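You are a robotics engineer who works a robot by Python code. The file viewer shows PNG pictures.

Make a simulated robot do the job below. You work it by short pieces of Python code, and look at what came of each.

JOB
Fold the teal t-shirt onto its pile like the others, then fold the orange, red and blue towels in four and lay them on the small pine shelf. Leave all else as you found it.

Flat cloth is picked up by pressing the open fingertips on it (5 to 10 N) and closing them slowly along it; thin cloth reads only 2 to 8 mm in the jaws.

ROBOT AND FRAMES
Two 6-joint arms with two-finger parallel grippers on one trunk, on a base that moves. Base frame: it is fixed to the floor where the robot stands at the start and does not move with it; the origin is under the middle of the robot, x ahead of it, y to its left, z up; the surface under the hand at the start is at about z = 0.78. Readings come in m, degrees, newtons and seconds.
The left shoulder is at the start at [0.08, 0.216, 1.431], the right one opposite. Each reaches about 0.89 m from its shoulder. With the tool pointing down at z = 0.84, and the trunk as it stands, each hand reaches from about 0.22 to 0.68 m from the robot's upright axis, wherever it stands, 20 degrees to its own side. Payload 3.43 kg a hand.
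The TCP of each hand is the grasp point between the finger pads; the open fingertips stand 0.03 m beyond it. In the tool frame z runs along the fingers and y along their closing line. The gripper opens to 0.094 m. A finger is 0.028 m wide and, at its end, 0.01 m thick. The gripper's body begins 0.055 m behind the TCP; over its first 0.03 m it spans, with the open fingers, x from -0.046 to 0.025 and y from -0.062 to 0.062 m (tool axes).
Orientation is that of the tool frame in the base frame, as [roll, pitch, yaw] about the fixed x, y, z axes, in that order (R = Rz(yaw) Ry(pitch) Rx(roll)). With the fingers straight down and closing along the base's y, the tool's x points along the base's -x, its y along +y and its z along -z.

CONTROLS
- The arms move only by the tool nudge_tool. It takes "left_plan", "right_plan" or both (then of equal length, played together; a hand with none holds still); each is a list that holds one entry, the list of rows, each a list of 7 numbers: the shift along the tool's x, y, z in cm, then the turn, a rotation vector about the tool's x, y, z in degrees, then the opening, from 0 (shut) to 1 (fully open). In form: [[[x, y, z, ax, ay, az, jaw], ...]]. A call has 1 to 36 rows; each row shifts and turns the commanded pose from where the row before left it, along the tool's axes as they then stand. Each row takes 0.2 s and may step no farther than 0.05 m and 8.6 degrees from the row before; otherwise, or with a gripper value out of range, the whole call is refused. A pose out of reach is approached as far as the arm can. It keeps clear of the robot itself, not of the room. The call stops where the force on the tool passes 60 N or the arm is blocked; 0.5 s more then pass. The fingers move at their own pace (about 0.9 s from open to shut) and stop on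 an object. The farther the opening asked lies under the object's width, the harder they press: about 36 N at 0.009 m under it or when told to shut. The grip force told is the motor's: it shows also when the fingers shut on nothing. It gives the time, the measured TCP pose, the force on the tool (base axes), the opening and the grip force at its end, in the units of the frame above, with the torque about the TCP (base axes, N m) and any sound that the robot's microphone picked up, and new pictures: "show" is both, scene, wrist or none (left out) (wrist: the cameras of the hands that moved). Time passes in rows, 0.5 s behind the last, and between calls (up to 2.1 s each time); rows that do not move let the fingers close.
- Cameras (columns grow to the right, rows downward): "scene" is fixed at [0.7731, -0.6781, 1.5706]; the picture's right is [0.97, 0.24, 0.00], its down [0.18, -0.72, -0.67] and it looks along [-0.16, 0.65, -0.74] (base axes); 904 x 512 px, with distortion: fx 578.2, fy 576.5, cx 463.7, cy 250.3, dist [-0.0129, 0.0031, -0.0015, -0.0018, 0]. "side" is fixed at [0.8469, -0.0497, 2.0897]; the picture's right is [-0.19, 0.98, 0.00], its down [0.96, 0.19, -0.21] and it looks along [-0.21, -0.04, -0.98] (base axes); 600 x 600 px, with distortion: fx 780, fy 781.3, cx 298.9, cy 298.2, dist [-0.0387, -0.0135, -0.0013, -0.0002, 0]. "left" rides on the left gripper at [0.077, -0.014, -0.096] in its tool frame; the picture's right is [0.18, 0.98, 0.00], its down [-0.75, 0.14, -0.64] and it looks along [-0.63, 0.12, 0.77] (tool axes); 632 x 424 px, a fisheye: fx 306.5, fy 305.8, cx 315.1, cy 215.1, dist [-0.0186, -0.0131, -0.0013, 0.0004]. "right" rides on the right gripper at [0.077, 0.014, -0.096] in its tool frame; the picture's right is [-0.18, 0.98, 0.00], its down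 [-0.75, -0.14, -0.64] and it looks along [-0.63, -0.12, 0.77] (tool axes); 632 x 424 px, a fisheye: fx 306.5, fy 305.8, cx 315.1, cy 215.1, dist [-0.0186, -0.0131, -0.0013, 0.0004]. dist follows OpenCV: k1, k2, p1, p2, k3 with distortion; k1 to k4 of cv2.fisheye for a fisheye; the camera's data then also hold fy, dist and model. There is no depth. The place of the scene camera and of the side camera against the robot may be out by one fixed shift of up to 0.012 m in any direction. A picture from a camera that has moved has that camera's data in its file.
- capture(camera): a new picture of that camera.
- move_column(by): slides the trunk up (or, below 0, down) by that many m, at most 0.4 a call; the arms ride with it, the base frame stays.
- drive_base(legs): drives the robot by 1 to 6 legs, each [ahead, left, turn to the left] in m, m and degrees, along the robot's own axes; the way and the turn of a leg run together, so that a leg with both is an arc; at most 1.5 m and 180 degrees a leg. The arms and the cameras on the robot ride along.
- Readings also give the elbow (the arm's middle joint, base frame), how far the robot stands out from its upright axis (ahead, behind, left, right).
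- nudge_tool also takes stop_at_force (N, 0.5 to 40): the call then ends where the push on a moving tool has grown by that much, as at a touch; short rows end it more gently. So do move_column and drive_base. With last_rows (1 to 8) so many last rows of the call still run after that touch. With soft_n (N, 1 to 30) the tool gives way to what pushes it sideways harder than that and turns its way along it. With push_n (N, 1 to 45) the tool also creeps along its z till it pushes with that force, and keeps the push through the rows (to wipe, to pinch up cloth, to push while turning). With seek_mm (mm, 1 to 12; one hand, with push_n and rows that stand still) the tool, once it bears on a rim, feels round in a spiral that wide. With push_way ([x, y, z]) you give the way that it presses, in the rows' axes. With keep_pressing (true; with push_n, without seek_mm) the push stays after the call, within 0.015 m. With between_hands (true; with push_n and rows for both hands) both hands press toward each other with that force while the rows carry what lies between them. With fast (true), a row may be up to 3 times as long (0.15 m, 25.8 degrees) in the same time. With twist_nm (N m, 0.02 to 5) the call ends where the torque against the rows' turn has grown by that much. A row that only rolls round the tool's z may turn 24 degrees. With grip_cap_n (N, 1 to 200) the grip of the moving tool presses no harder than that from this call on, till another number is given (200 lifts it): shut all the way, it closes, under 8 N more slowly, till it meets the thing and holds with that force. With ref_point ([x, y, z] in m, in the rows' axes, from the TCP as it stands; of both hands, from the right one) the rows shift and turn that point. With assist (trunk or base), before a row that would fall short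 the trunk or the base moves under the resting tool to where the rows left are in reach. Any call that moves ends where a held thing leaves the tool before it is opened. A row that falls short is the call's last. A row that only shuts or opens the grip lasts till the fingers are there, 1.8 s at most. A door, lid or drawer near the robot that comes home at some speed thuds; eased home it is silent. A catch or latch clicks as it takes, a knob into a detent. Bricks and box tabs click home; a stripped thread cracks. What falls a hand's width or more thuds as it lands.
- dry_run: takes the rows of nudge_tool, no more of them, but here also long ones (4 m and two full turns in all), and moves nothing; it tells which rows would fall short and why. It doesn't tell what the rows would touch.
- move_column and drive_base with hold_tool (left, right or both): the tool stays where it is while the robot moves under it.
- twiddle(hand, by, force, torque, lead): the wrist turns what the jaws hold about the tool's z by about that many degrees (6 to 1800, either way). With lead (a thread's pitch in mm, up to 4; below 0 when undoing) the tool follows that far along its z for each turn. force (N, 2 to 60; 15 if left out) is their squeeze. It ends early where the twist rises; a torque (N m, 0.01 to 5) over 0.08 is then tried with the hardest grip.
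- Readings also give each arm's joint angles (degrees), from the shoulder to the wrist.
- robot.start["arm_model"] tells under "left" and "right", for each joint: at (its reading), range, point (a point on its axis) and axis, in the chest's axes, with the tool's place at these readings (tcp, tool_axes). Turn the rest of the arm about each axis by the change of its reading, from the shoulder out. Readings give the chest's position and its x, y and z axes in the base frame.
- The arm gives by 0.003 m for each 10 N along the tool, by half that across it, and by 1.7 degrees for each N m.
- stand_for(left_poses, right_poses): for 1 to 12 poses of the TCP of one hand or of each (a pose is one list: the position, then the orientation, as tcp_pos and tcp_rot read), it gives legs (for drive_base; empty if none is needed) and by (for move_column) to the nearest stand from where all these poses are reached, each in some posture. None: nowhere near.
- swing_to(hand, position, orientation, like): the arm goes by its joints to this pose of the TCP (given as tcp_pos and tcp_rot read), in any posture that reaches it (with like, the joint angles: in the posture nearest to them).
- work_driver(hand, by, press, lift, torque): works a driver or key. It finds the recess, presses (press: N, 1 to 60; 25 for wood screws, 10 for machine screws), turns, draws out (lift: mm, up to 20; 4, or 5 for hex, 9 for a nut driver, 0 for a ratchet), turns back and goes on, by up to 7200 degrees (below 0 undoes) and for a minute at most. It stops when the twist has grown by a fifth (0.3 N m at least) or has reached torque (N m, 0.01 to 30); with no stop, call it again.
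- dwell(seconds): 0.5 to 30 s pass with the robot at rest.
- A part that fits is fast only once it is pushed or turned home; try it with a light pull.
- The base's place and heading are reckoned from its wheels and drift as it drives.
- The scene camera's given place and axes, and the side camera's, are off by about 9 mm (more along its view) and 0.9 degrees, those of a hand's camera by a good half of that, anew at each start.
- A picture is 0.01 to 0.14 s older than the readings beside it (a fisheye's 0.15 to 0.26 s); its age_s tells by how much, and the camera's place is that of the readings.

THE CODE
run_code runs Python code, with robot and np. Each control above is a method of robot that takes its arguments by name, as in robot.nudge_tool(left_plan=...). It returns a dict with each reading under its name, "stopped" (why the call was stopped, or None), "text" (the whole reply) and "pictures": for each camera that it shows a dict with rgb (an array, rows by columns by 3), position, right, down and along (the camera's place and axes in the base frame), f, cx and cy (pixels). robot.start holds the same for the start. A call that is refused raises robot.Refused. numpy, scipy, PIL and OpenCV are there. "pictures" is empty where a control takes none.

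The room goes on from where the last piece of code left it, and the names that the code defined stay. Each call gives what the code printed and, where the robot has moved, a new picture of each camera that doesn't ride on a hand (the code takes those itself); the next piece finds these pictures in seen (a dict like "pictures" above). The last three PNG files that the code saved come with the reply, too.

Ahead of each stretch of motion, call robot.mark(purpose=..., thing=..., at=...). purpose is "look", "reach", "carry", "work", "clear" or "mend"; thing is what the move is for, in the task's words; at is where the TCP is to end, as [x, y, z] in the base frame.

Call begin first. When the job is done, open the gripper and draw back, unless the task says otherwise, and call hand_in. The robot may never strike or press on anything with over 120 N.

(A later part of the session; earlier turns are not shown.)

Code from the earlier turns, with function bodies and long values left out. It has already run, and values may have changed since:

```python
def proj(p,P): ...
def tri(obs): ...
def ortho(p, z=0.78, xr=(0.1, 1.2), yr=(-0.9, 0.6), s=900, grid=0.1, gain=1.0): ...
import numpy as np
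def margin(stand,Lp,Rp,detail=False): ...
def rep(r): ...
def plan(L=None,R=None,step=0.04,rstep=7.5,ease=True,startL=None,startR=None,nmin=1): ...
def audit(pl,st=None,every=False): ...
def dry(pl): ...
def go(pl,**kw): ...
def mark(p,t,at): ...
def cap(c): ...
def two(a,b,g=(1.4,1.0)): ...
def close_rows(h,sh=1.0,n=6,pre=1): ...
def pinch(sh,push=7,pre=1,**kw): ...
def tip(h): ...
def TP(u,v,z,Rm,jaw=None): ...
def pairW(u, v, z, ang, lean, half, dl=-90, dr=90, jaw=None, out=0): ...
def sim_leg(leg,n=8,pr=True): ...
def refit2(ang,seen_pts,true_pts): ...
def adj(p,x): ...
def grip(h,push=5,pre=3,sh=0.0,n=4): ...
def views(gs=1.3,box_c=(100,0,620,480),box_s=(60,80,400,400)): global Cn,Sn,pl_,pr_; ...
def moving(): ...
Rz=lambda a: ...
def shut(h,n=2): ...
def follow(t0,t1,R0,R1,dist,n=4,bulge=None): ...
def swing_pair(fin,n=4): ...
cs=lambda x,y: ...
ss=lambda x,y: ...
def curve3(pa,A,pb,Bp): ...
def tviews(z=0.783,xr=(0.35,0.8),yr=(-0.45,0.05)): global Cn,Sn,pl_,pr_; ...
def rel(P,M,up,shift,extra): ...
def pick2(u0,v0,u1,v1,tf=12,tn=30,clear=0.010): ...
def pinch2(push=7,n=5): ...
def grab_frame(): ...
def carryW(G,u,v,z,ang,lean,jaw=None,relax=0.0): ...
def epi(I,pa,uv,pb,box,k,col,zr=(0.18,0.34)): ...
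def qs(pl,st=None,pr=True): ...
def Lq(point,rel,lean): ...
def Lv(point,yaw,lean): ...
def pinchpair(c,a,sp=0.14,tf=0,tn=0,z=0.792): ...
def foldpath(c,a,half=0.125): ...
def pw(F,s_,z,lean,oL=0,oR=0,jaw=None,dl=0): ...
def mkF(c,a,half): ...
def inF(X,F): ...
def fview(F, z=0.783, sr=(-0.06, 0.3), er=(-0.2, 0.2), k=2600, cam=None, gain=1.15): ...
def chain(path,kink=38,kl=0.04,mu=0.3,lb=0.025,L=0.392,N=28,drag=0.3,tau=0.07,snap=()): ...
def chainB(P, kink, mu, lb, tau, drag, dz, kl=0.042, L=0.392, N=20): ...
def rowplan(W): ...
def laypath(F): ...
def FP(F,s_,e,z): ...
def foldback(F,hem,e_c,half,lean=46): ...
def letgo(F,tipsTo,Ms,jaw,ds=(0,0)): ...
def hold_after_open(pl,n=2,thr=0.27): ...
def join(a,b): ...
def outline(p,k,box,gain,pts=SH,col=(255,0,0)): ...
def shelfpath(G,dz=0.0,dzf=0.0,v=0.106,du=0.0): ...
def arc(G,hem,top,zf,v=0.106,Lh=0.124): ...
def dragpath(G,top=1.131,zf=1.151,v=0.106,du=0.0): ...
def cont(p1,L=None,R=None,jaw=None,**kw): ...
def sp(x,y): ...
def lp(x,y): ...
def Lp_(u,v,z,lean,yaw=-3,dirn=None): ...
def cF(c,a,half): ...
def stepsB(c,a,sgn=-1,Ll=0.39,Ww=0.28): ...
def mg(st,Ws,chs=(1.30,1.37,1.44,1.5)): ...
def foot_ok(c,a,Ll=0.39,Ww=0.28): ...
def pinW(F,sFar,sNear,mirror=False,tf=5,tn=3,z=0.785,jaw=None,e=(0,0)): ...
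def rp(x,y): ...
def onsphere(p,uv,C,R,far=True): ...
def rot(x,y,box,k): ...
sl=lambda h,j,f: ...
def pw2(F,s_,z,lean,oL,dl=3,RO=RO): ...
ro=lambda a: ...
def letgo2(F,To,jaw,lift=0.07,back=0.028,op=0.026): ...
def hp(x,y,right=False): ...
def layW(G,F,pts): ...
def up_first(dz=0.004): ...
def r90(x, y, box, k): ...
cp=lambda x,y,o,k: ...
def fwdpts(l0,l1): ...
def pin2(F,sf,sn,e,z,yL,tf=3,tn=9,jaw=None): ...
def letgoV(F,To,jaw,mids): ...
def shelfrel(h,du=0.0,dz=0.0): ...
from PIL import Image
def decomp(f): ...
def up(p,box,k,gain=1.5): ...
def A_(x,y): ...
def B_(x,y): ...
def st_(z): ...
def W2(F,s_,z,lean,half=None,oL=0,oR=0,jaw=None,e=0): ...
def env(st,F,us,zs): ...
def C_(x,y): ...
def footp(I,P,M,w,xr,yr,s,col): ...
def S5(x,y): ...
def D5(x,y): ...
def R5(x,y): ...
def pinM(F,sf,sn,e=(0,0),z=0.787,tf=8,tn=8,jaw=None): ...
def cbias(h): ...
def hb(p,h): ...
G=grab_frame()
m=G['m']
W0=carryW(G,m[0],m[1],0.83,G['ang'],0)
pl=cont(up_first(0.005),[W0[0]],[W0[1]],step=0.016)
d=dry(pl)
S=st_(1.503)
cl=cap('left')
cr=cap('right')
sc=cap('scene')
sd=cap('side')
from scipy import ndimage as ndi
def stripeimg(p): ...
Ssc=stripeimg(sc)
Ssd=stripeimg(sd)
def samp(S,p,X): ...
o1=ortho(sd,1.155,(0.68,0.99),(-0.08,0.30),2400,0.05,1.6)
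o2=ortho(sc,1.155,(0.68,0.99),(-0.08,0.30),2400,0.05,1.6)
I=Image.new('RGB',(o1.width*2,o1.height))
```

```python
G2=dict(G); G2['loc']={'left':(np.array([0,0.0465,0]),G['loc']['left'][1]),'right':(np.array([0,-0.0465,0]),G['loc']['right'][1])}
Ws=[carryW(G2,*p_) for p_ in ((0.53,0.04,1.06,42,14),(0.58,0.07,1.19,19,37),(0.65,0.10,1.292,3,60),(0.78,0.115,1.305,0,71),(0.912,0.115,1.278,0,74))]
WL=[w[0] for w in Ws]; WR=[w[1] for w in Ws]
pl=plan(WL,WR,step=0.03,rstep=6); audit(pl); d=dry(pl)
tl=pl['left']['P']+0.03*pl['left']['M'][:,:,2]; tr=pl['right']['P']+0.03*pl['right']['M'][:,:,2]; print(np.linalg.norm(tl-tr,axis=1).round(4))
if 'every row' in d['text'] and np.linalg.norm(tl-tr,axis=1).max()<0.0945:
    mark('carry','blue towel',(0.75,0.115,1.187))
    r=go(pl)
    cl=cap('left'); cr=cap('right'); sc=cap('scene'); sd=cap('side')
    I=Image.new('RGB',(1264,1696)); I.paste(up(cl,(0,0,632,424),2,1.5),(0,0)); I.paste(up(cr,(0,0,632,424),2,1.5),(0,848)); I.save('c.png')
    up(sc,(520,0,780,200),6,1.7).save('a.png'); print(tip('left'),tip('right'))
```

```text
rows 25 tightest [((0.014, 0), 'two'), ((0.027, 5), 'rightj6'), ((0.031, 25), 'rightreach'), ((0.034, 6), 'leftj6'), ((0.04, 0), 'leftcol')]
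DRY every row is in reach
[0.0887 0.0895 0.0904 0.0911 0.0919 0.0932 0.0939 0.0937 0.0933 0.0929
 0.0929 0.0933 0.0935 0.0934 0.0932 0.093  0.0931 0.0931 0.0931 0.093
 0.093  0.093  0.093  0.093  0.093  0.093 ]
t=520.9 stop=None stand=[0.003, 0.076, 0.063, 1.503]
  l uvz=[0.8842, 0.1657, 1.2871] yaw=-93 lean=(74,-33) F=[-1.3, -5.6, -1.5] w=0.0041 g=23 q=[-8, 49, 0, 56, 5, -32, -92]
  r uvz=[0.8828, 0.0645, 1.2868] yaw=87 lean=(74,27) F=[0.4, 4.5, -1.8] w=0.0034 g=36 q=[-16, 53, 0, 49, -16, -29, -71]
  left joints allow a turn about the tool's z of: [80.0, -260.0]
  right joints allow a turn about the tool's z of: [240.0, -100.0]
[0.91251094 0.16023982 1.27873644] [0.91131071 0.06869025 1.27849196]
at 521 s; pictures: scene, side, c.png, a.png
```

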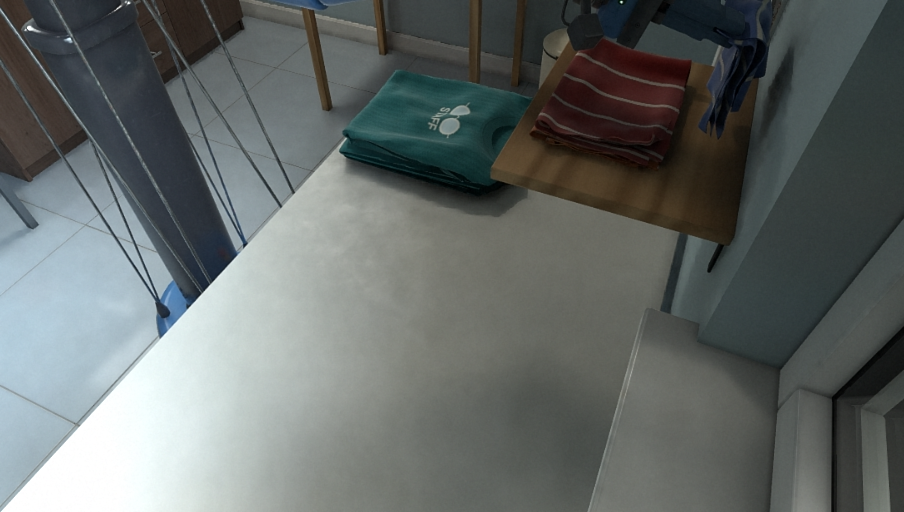

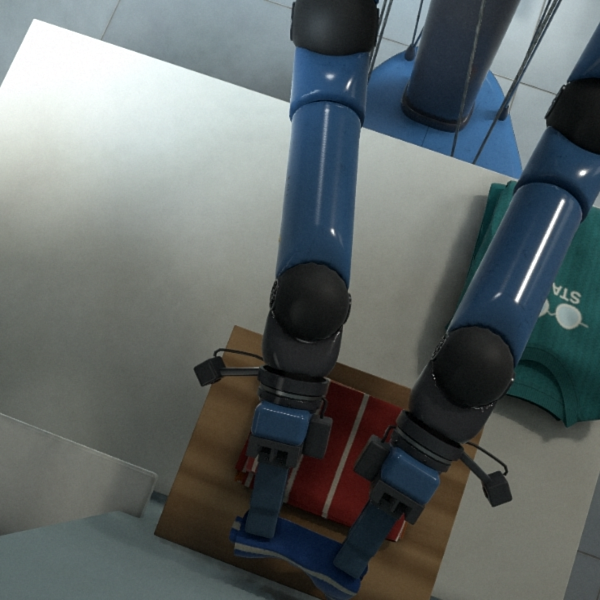

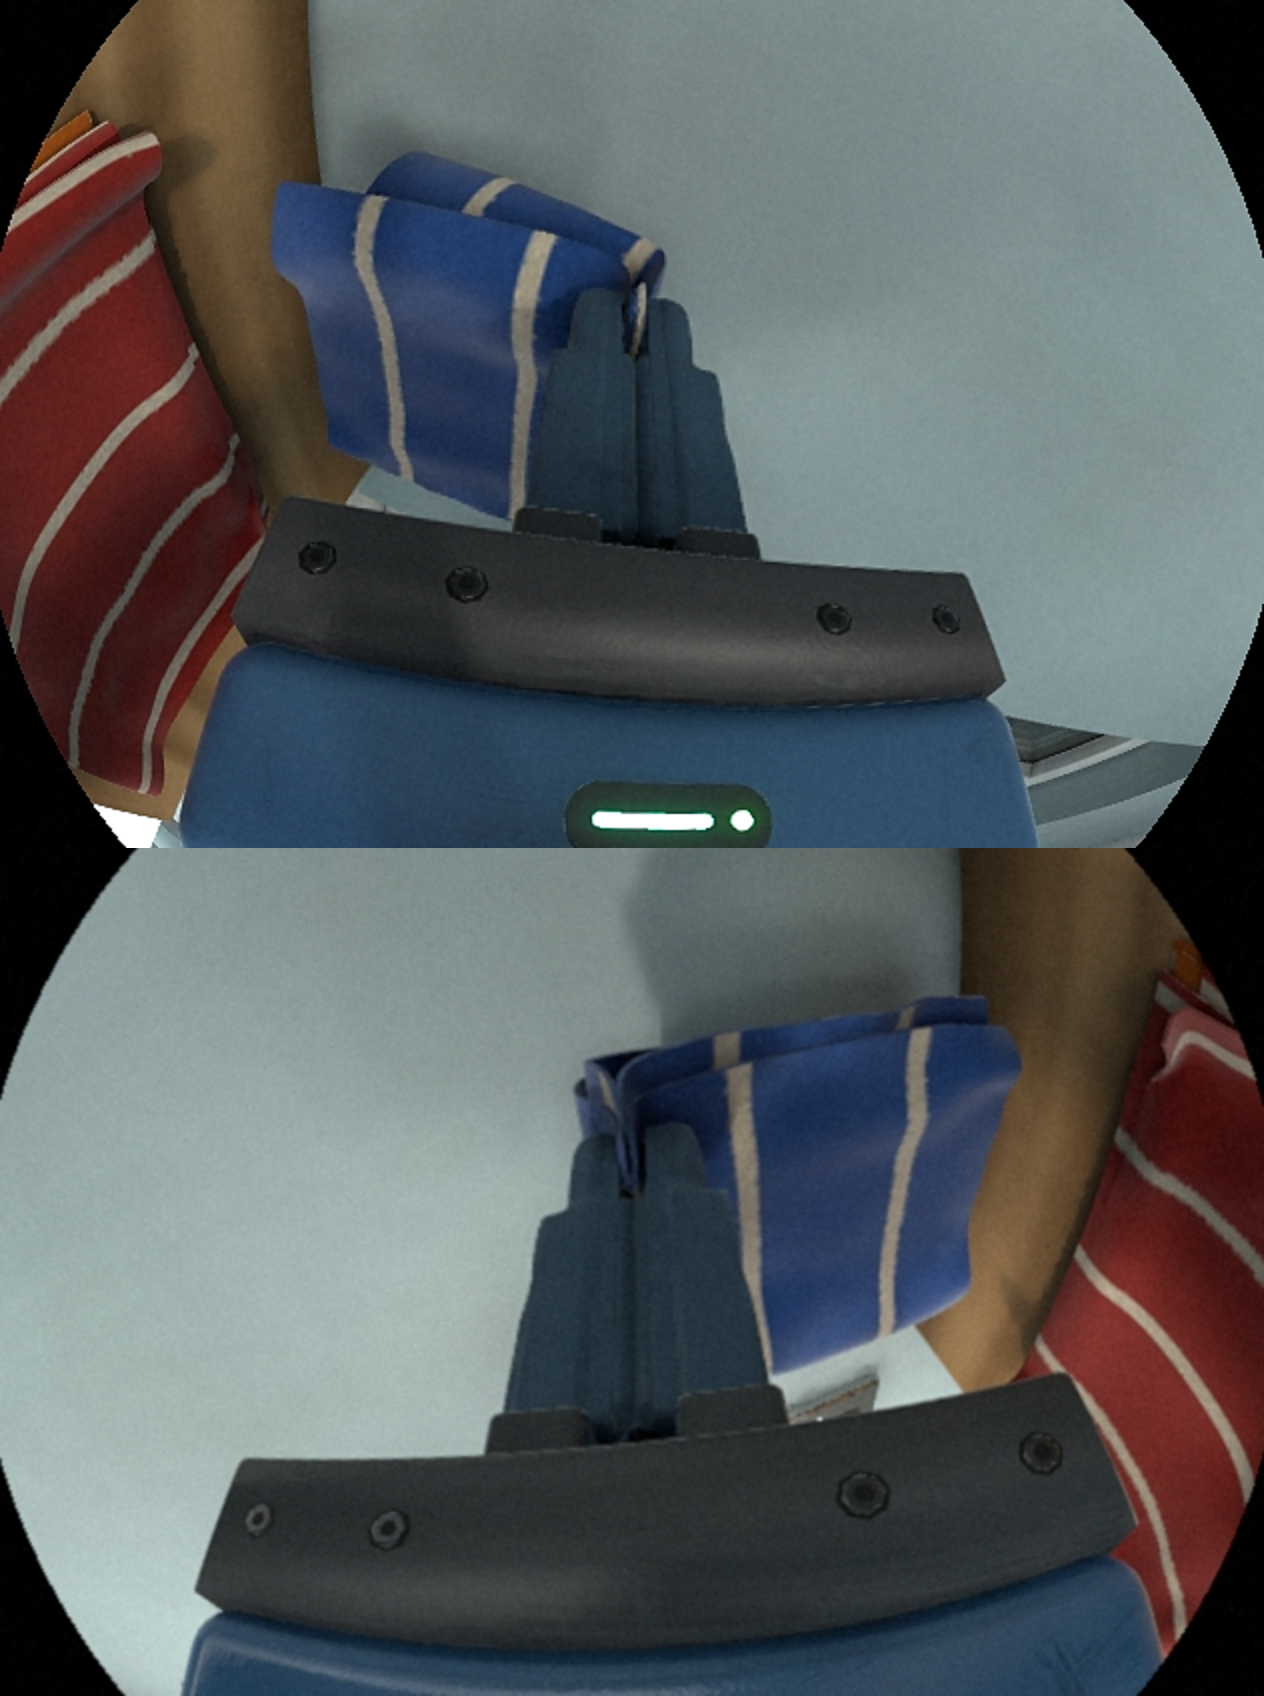

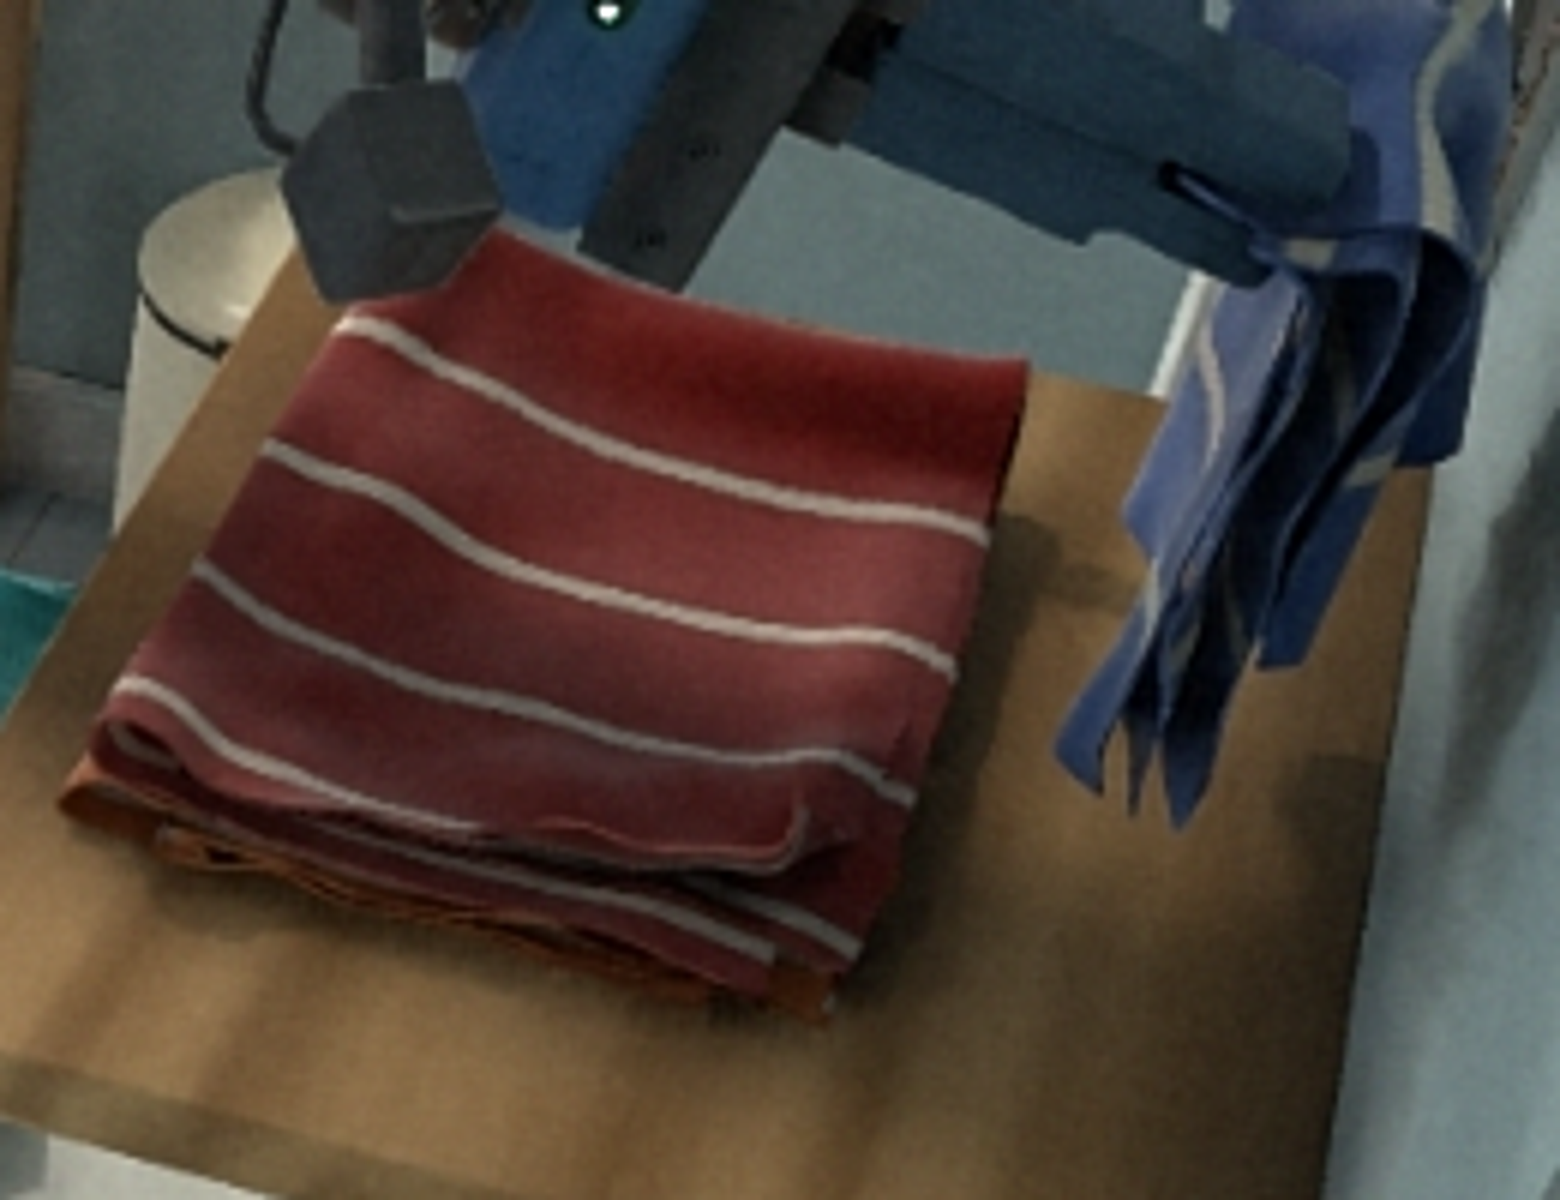

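```python
def S6(x,y): return (520+(x+.5)/6-.5,(y+.5)/6-.5)
print('near-left bottom',tri([(sc,S6(1125,520)),(hb(cl,'left'),C_(282,183))]))
print('near-right outer',tri([(sc,S6(1103,797)),(hb(cr,'right'),C_(995,1027))]))
print('near-right inner',tri([(sc,S6(1135,815)),(hb(cr,'right'),C_(985,997))]))
print('far-left',tri([(sc,S6(1455,462)),(hb(cl,'left'),C_(410,153))]))
up(sd,(200,440,420,600),7,1.9).save('a.png')
G3=dict(G); G3['loc']={'left':(np.array([0,0.0447,0]),G['loc']['left'][1]),'right':(np.array([0,-0.0447,0]),G['loc']['right'][1])}
P_=((0.912,0.117,1.25,74),(0.903,0.117,1.237,74),(0.882,0.117,1.231,73),(0.860,0.117,1.221,71),(0.836,0.117,1.204,67),(0.810,0.117,1.187,62),(0.787,0.117,1.175,58),(0.772,0.117,1.171,56))
Ws=[carryW(G3,u,v,z,0,l) for u,v,z,l in P_]
pl=plan([w[0] for w in Ws],[w[1] for w in Ws],step=0.014); audit(pl)
# lowest gripper-body corner over the stack
for i in range(0,len(pl['left']['P']),2):
    P,M=pl['left']['P'][i],pl['left']['M'][i]
    c=np.array([P+M@[x,y,z] for x in (-0.046,0.025) for y in (-0.062,0.062) for z in (-0.055,-0.085)]); k=c[:,2].argmin(); print(i,(P+0.03*M[:,2]).round(3),c[k].round(3))
```

```text
near-left bottom (array([0.91389841, 0.17249672, 1.16216878]), [0.006665001585688495, 0.006665143046417177])
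near-right outer (array([0.91553687, 0.05974297, 1.16307997]), [0.002141240511025582, 0.002141583423786861])
near-right inner (array([0.92084264, 0.05178107, 1.16494482]), [0.003368057424801791, 0.0033682507299652104])
far-left (array([0.9632396 , 0.16823993, 1.18590455]), [0.0019525076702260136, 0.001952752655526614])
rows 15 tightest [((0.022, 3), 'rightreach'), ((0.035, 12), 'leftshelf'), ((0.036, 12), 'rightshelf'), ((0.037, 2), 'two'), ((0.039, 3), 'leftreach')]
0 [0.913 0.16  1.279] [0.819 0.201 1.242]
2 [0.912 0.161 1.258] [0.819 0.202 1.221]
4 [0.9   0.162 1.236] [0.807 0.202 1.199]
6 [0.874 0.162 1.228] [0.78  0.202 1.193]
8 [0.849 0.162 1.214] [0.753 0.202 1.184]
10 [0.825 0.162 1.197] [0.728 0.202 1.175]
12 [0.8   0.162 1.182] [0.701 0.202 1.167]
14 [0.777 0.162 1.172] [0.677 0.202 1.164]
at 521 s; pictures: a.png
```

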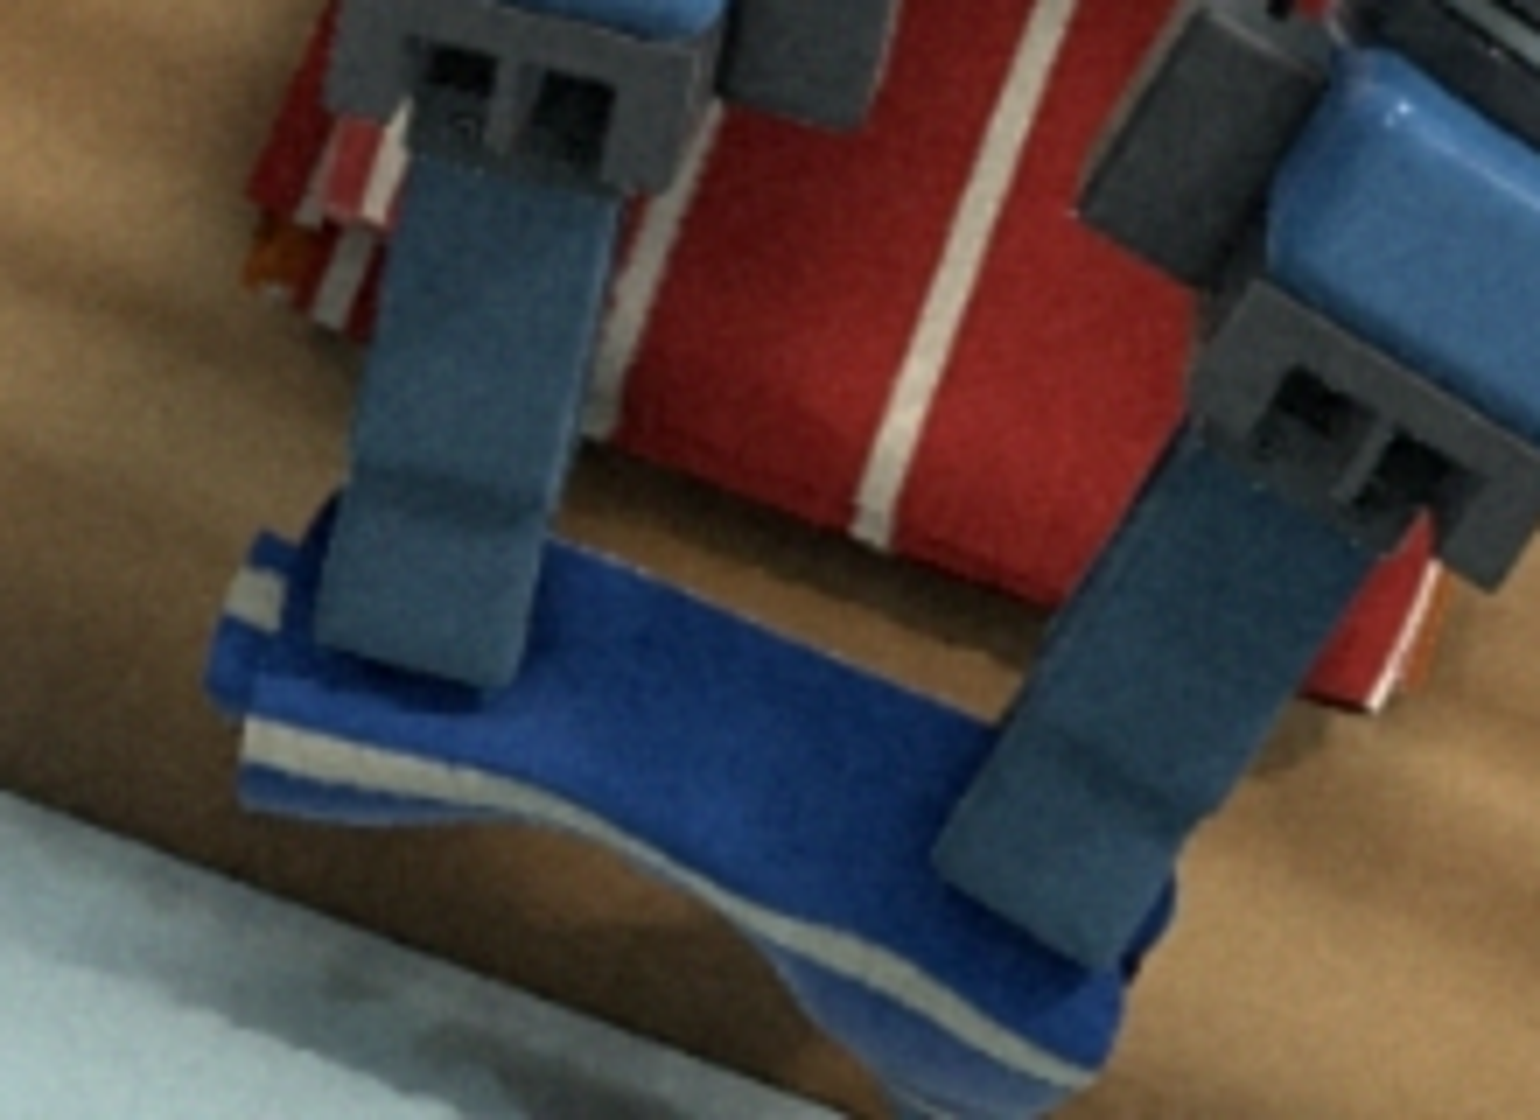

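```python
P_=((0.912,0.115,1.262,74),(0.905,0.115,1.247,73),(0.885,0.115,1.240,71),(0.862,0.115,1.229,67),(0.838,0.115,1.210,63),(0.812,0.115,1.190,59),(0.788,0.115,1.176,56),(0.772,0.115,1.171,55))
Ws=[carryW(G3,u,v,z,0,l) for u,v,z,l in P_]
pl=plan([w[0] for w in Ws],[w[1] for w in Ws],step=0.014); audit(pl); d=dry(pl)
if 'every row' in d['text']:
    mark('carry','blue towel',(Ws[-1][0][0]+Ws[-1][1][0])/2)
    r=go(pl)
    cl=cap('left'); cr=cap('right'); sc=cap('scene'); sd=cap('side')
    I=Image.new('RGB',(1264,1696)); I.paste(up(cl,(0,0,632,424),2,1.6),(0,0)); I.paste(up(cr,(0,0,632,424),2,1.6),(0,848)); I.save('c.png')
    up(sc,(500,10,720,190),7,1.8).save('a.png'); up(sd,(225,345,455,555),6,1.9).save('b.png'); print(tip('left'),tip('right'))
```

```text
rows 15 tightest [((0.026, 2), 'rightreach'), ((0.037, 2), 'two'), ((0.041, 12), 'leftshelf'), ((0.041, 13), 'rightshelf'), ((0.042, 2), 'leftreach')]
DRY every row is in reach
t=525.3 stop=None stand=[0.002, 0.076, 0.063, 1.503]
  l uvz=[0.7473, 0.1653, 1.1871] yaw=-90 lean=(55,-18) F=[-1.9, -2.2, -2.8] w=0.0041 g=22 q=[-10, 28, 0, 87, 3, -60, -86]
  r uvz=[0.7478, 0.0654, 1.1871] yaw=89 lean=(55,14) F=[2.6, 2.9, -1.1] w=0.0034 g=36 q=[-20, 32, 0, 81, -10, -58, -73]
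  left joints allow a turn about the tool's z of: [80.0, -250.0]
  right joints allow a turn about the tool's z of: [240.0, -100.0]
[0.77140735 0.15970096 1.17015493] [0.77224063 0.06953199 1.17025351]
at 526 s; pictures: scene, side, c.png, a.png, b.png
```

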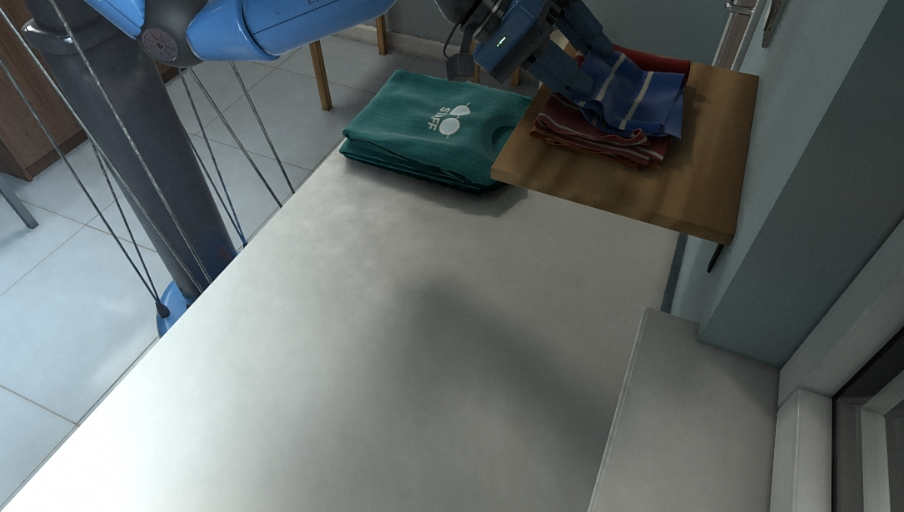

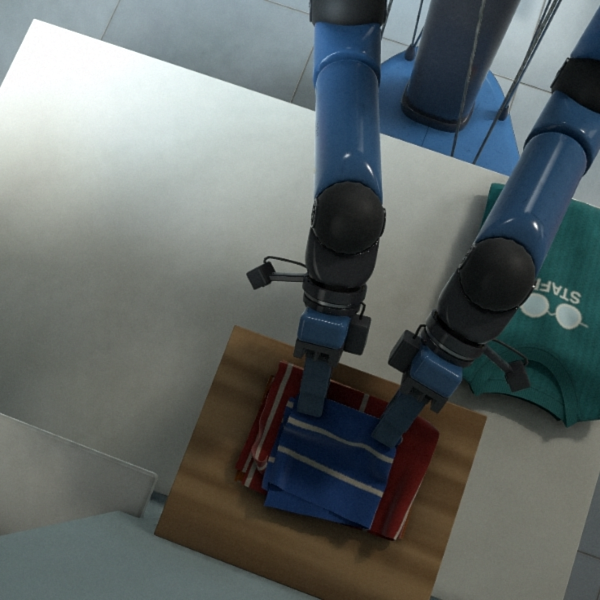

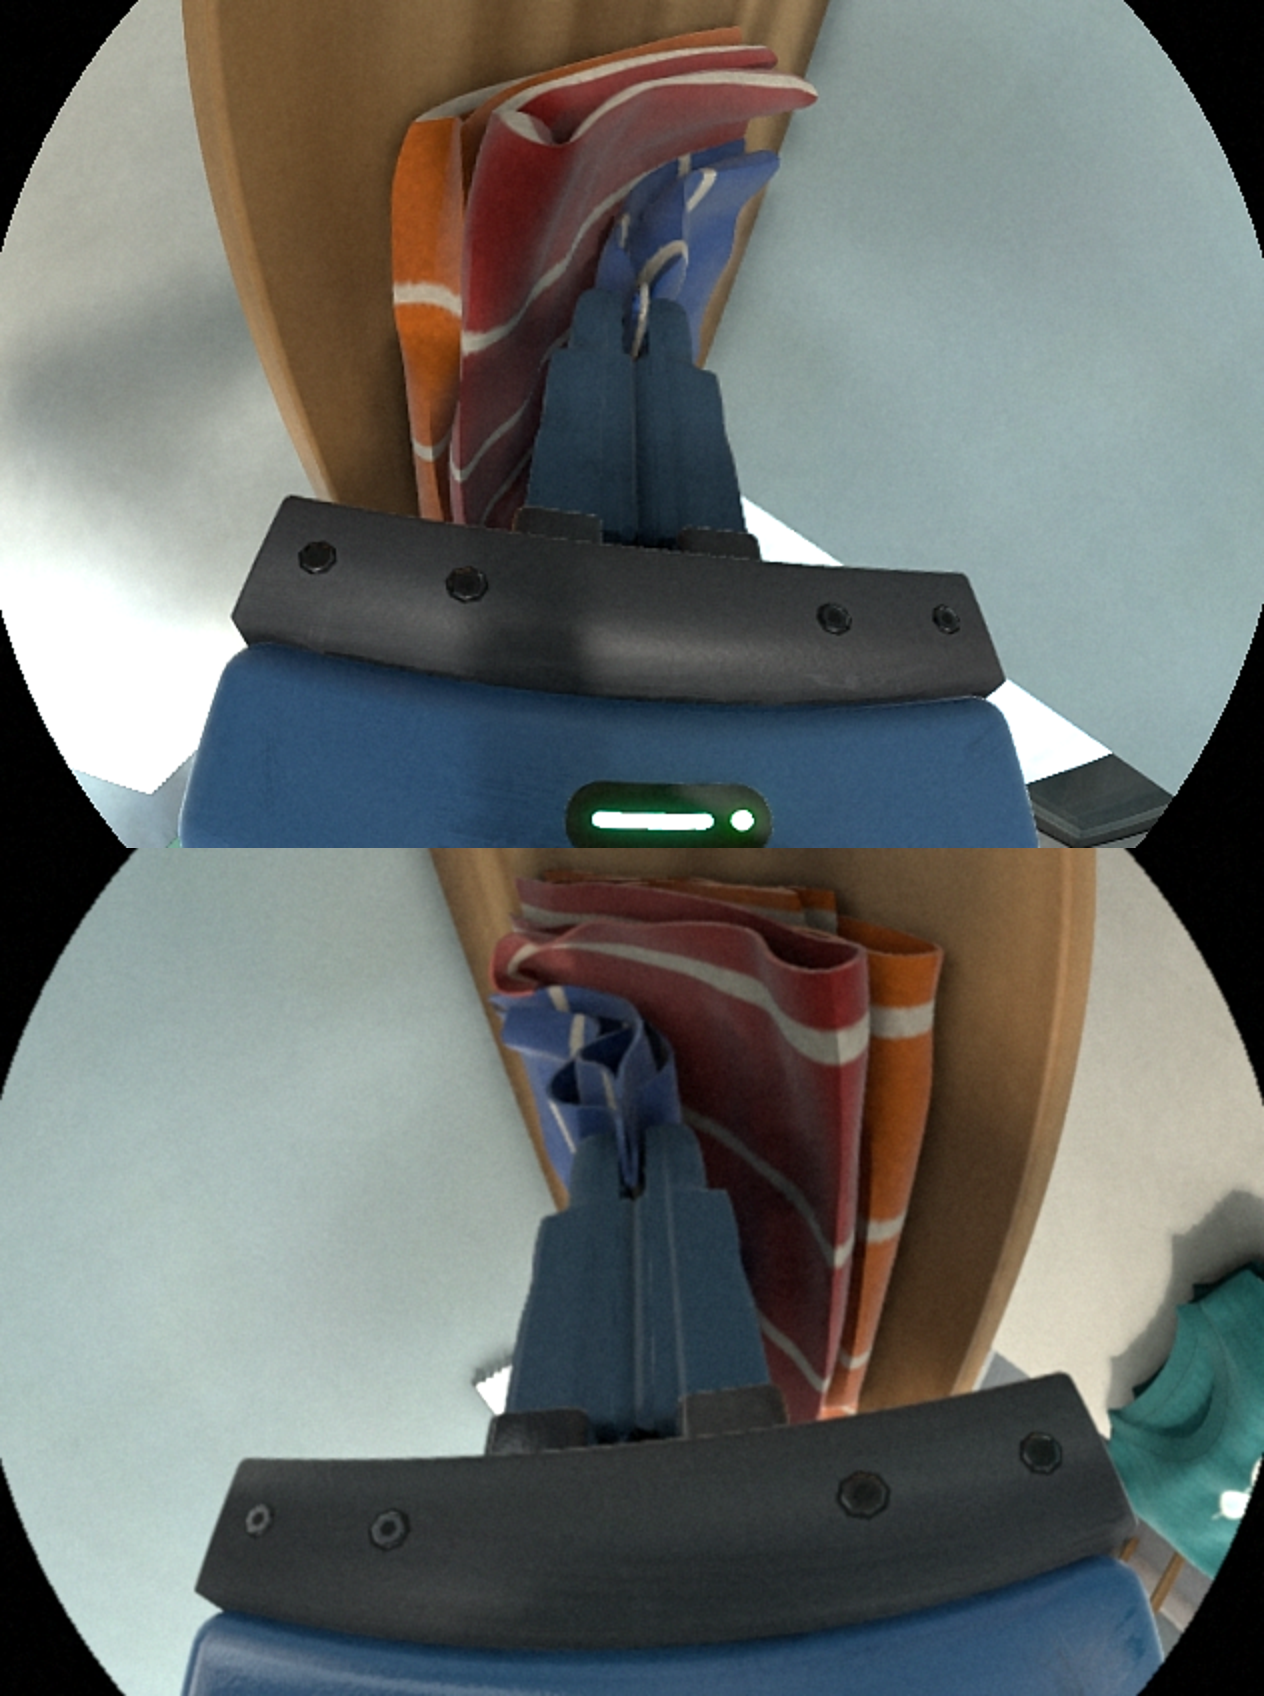

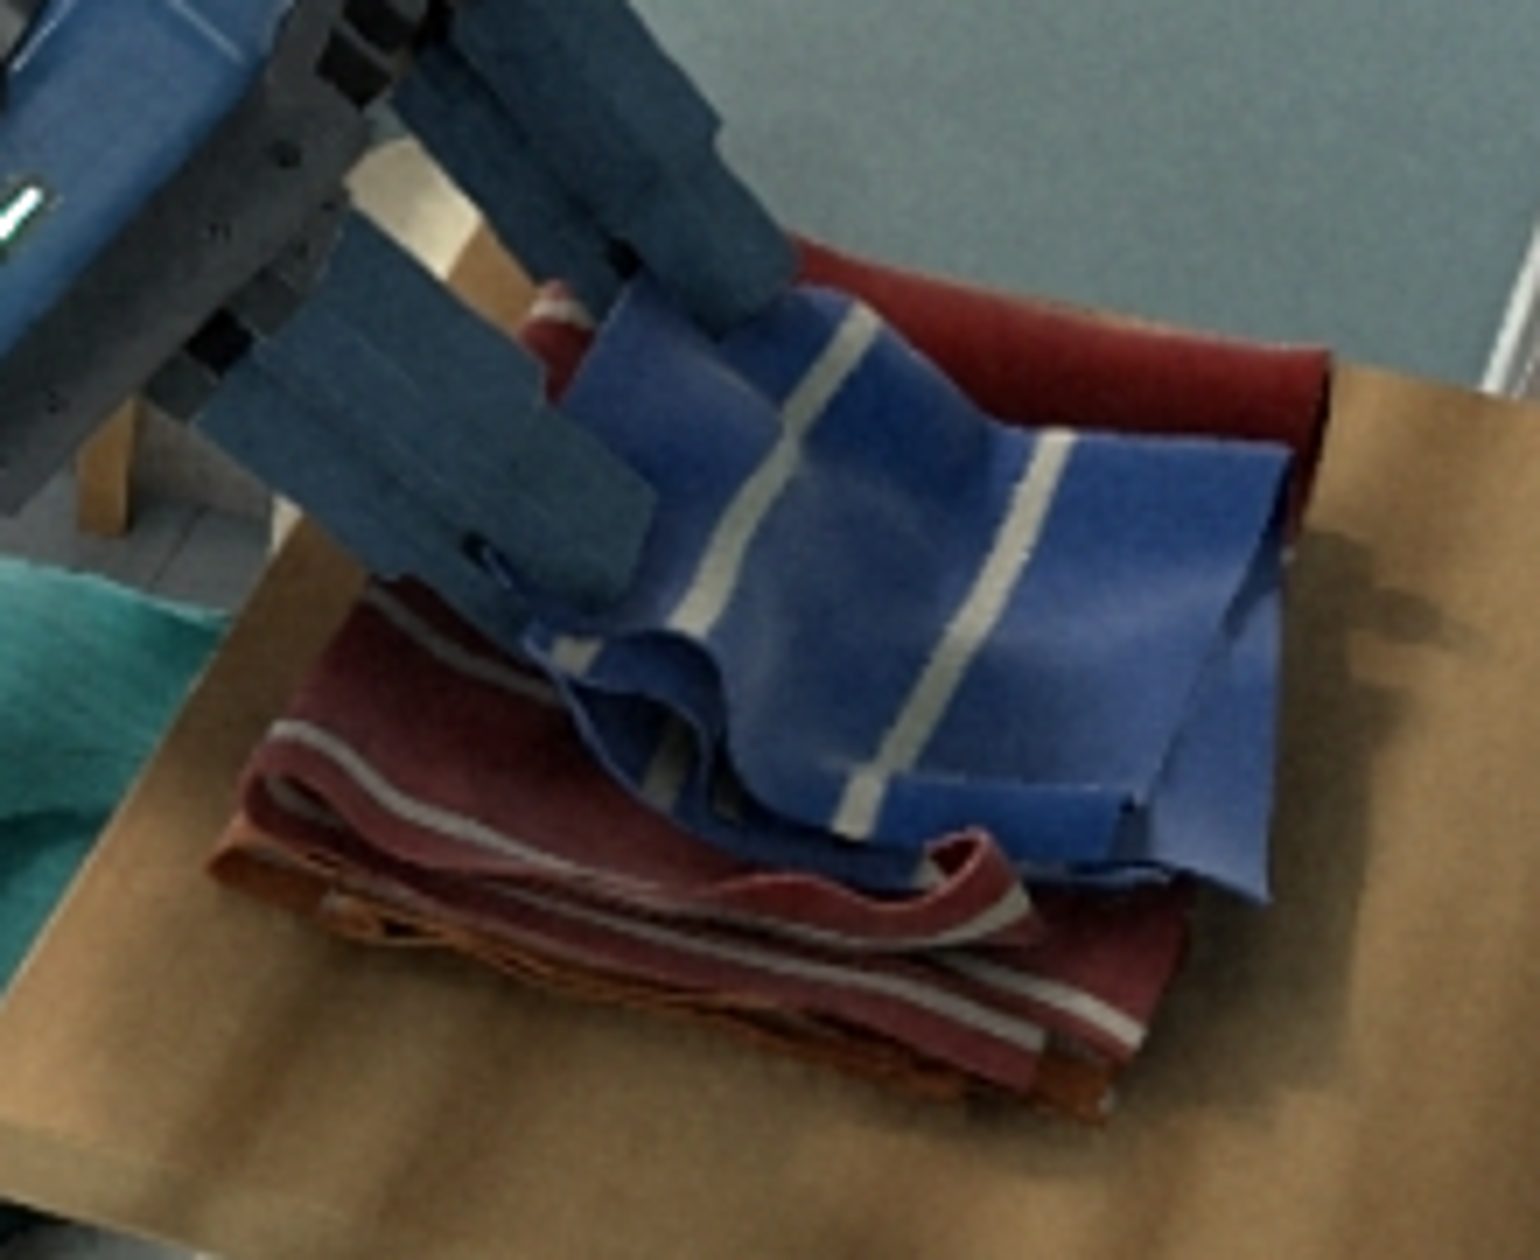

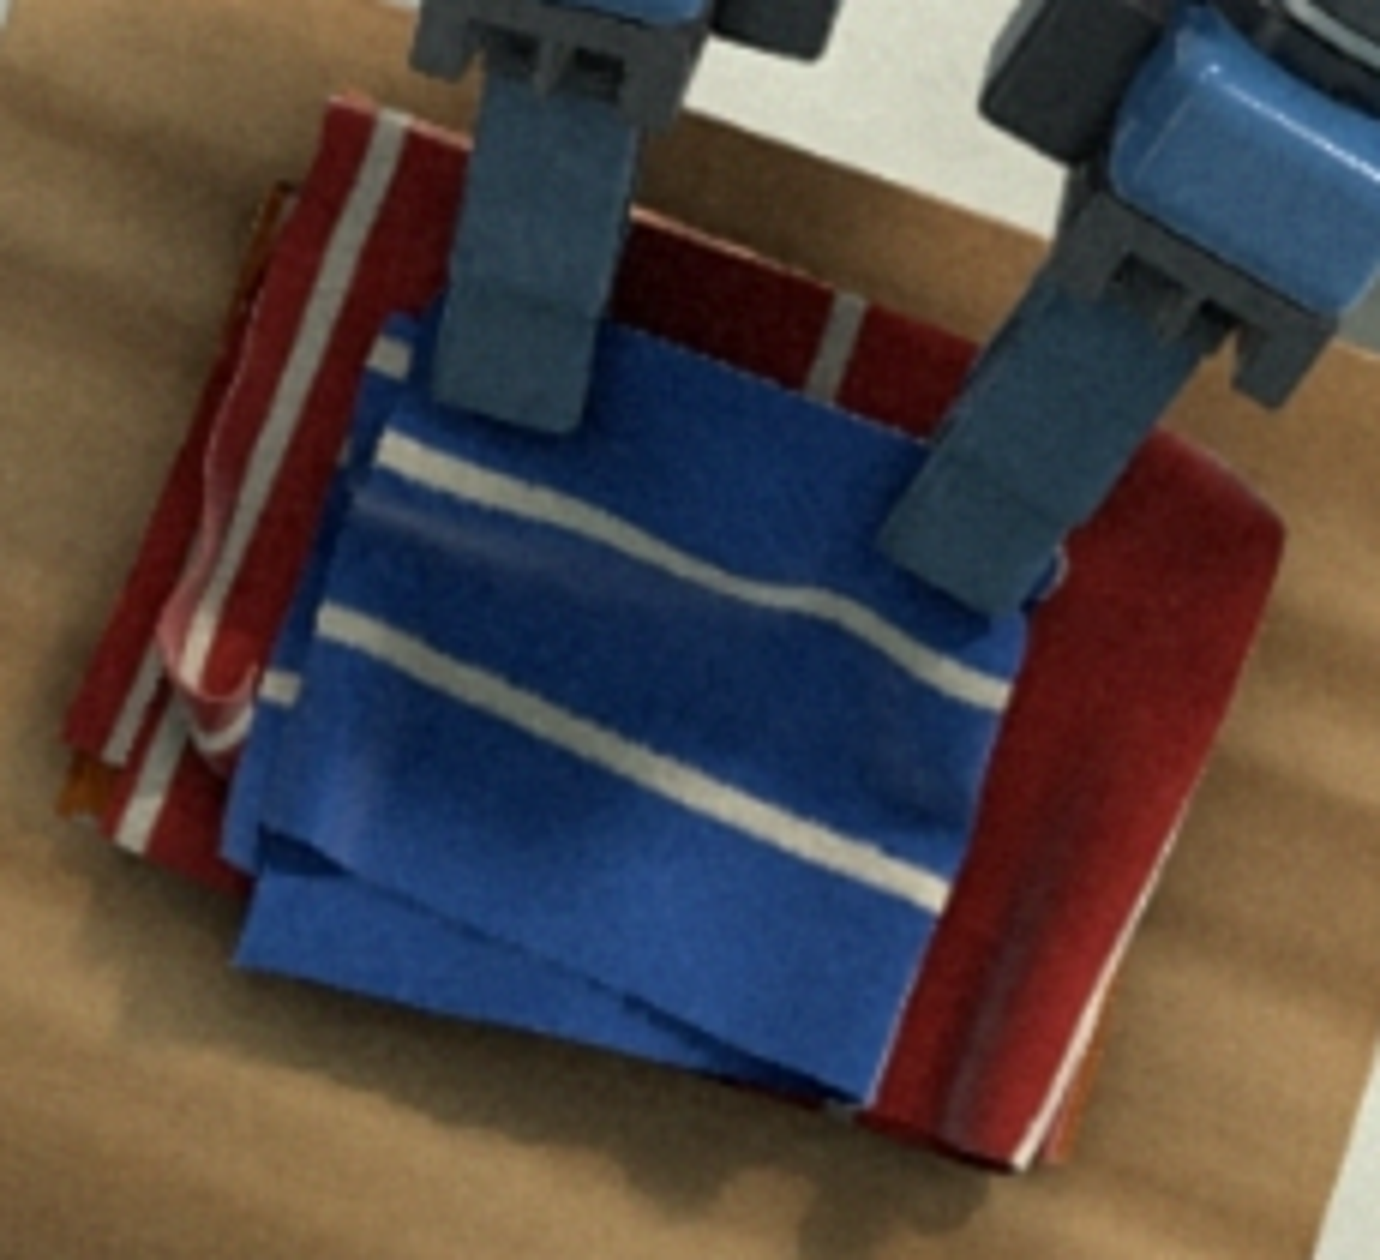

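```python
I=Image.new('RGB',(1900,1500))
I.paste(up(cr,(230,20,350,140),8,2.0),(0,0)); I.paste(up(sc,(630,115,690,175),15,2.2),(980,0)); I.paste(up(sd,(230,445,300,495),10,2.3),(0,980)); I.paste(up(cl,(290,10,420,110),6,2.0),(980,900))
I.save('a.png')
def S7(x,y): return (500+(x+.5)/7-.5,10+(y+.5)/7-.5)
def D6(x,y): return (225+(x+.5)/6-.5,345+(y+.5)/6-.5)
for nm,a_,b_ in (('blue low far-right',(1270,905),(235,965)),('blue 2nd',(1175,878),(224,855)),('blue top corner',(1108,850),(258,825)),('blue top far-left',(1290,450),(865,1105)),('blue stripe top R',(855,835),(320,618)),('hump stripe R',(685,630),(380,450)),('red stripe end',(930,872),(245,725)),('red layer2 corner',(1030,1088),(65,742)),('red layer3',(1128,1055),(110,835))):
    X_,e_=tri([(sc,S7(*a_)),(sd,D6(*b_))]); print(nm,X_.round(3),np.round(e_,4))
```

```text
blue low far-right [0.897 0.056 1.152] [0.0009 0.0009]
blue 2nd [0.879 0.047 1.159] [0.0008 0.0008]
blue top corner [0.87  0.051 1.159] [0.0012 0.0012]
blue top far-left [0.878 0.179 1.164] [0.0016 0.0016]
blue stripe top R [0.829 0.049 1.152] [0.0006 0.0006]
hump stripe R [0.795 0.049 1.182] [0.0013 0.0013]
red stripe end [0.848 0.042 1.153] [0.0058 0.0058]
red layer2 corner [0.869 0.009 1.14 ] [0.0006 0.0006]
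red layer3 [0.882 0.024 1.14 ] [0.0009 0.0009]
at 526 s; pictures: a.png
```

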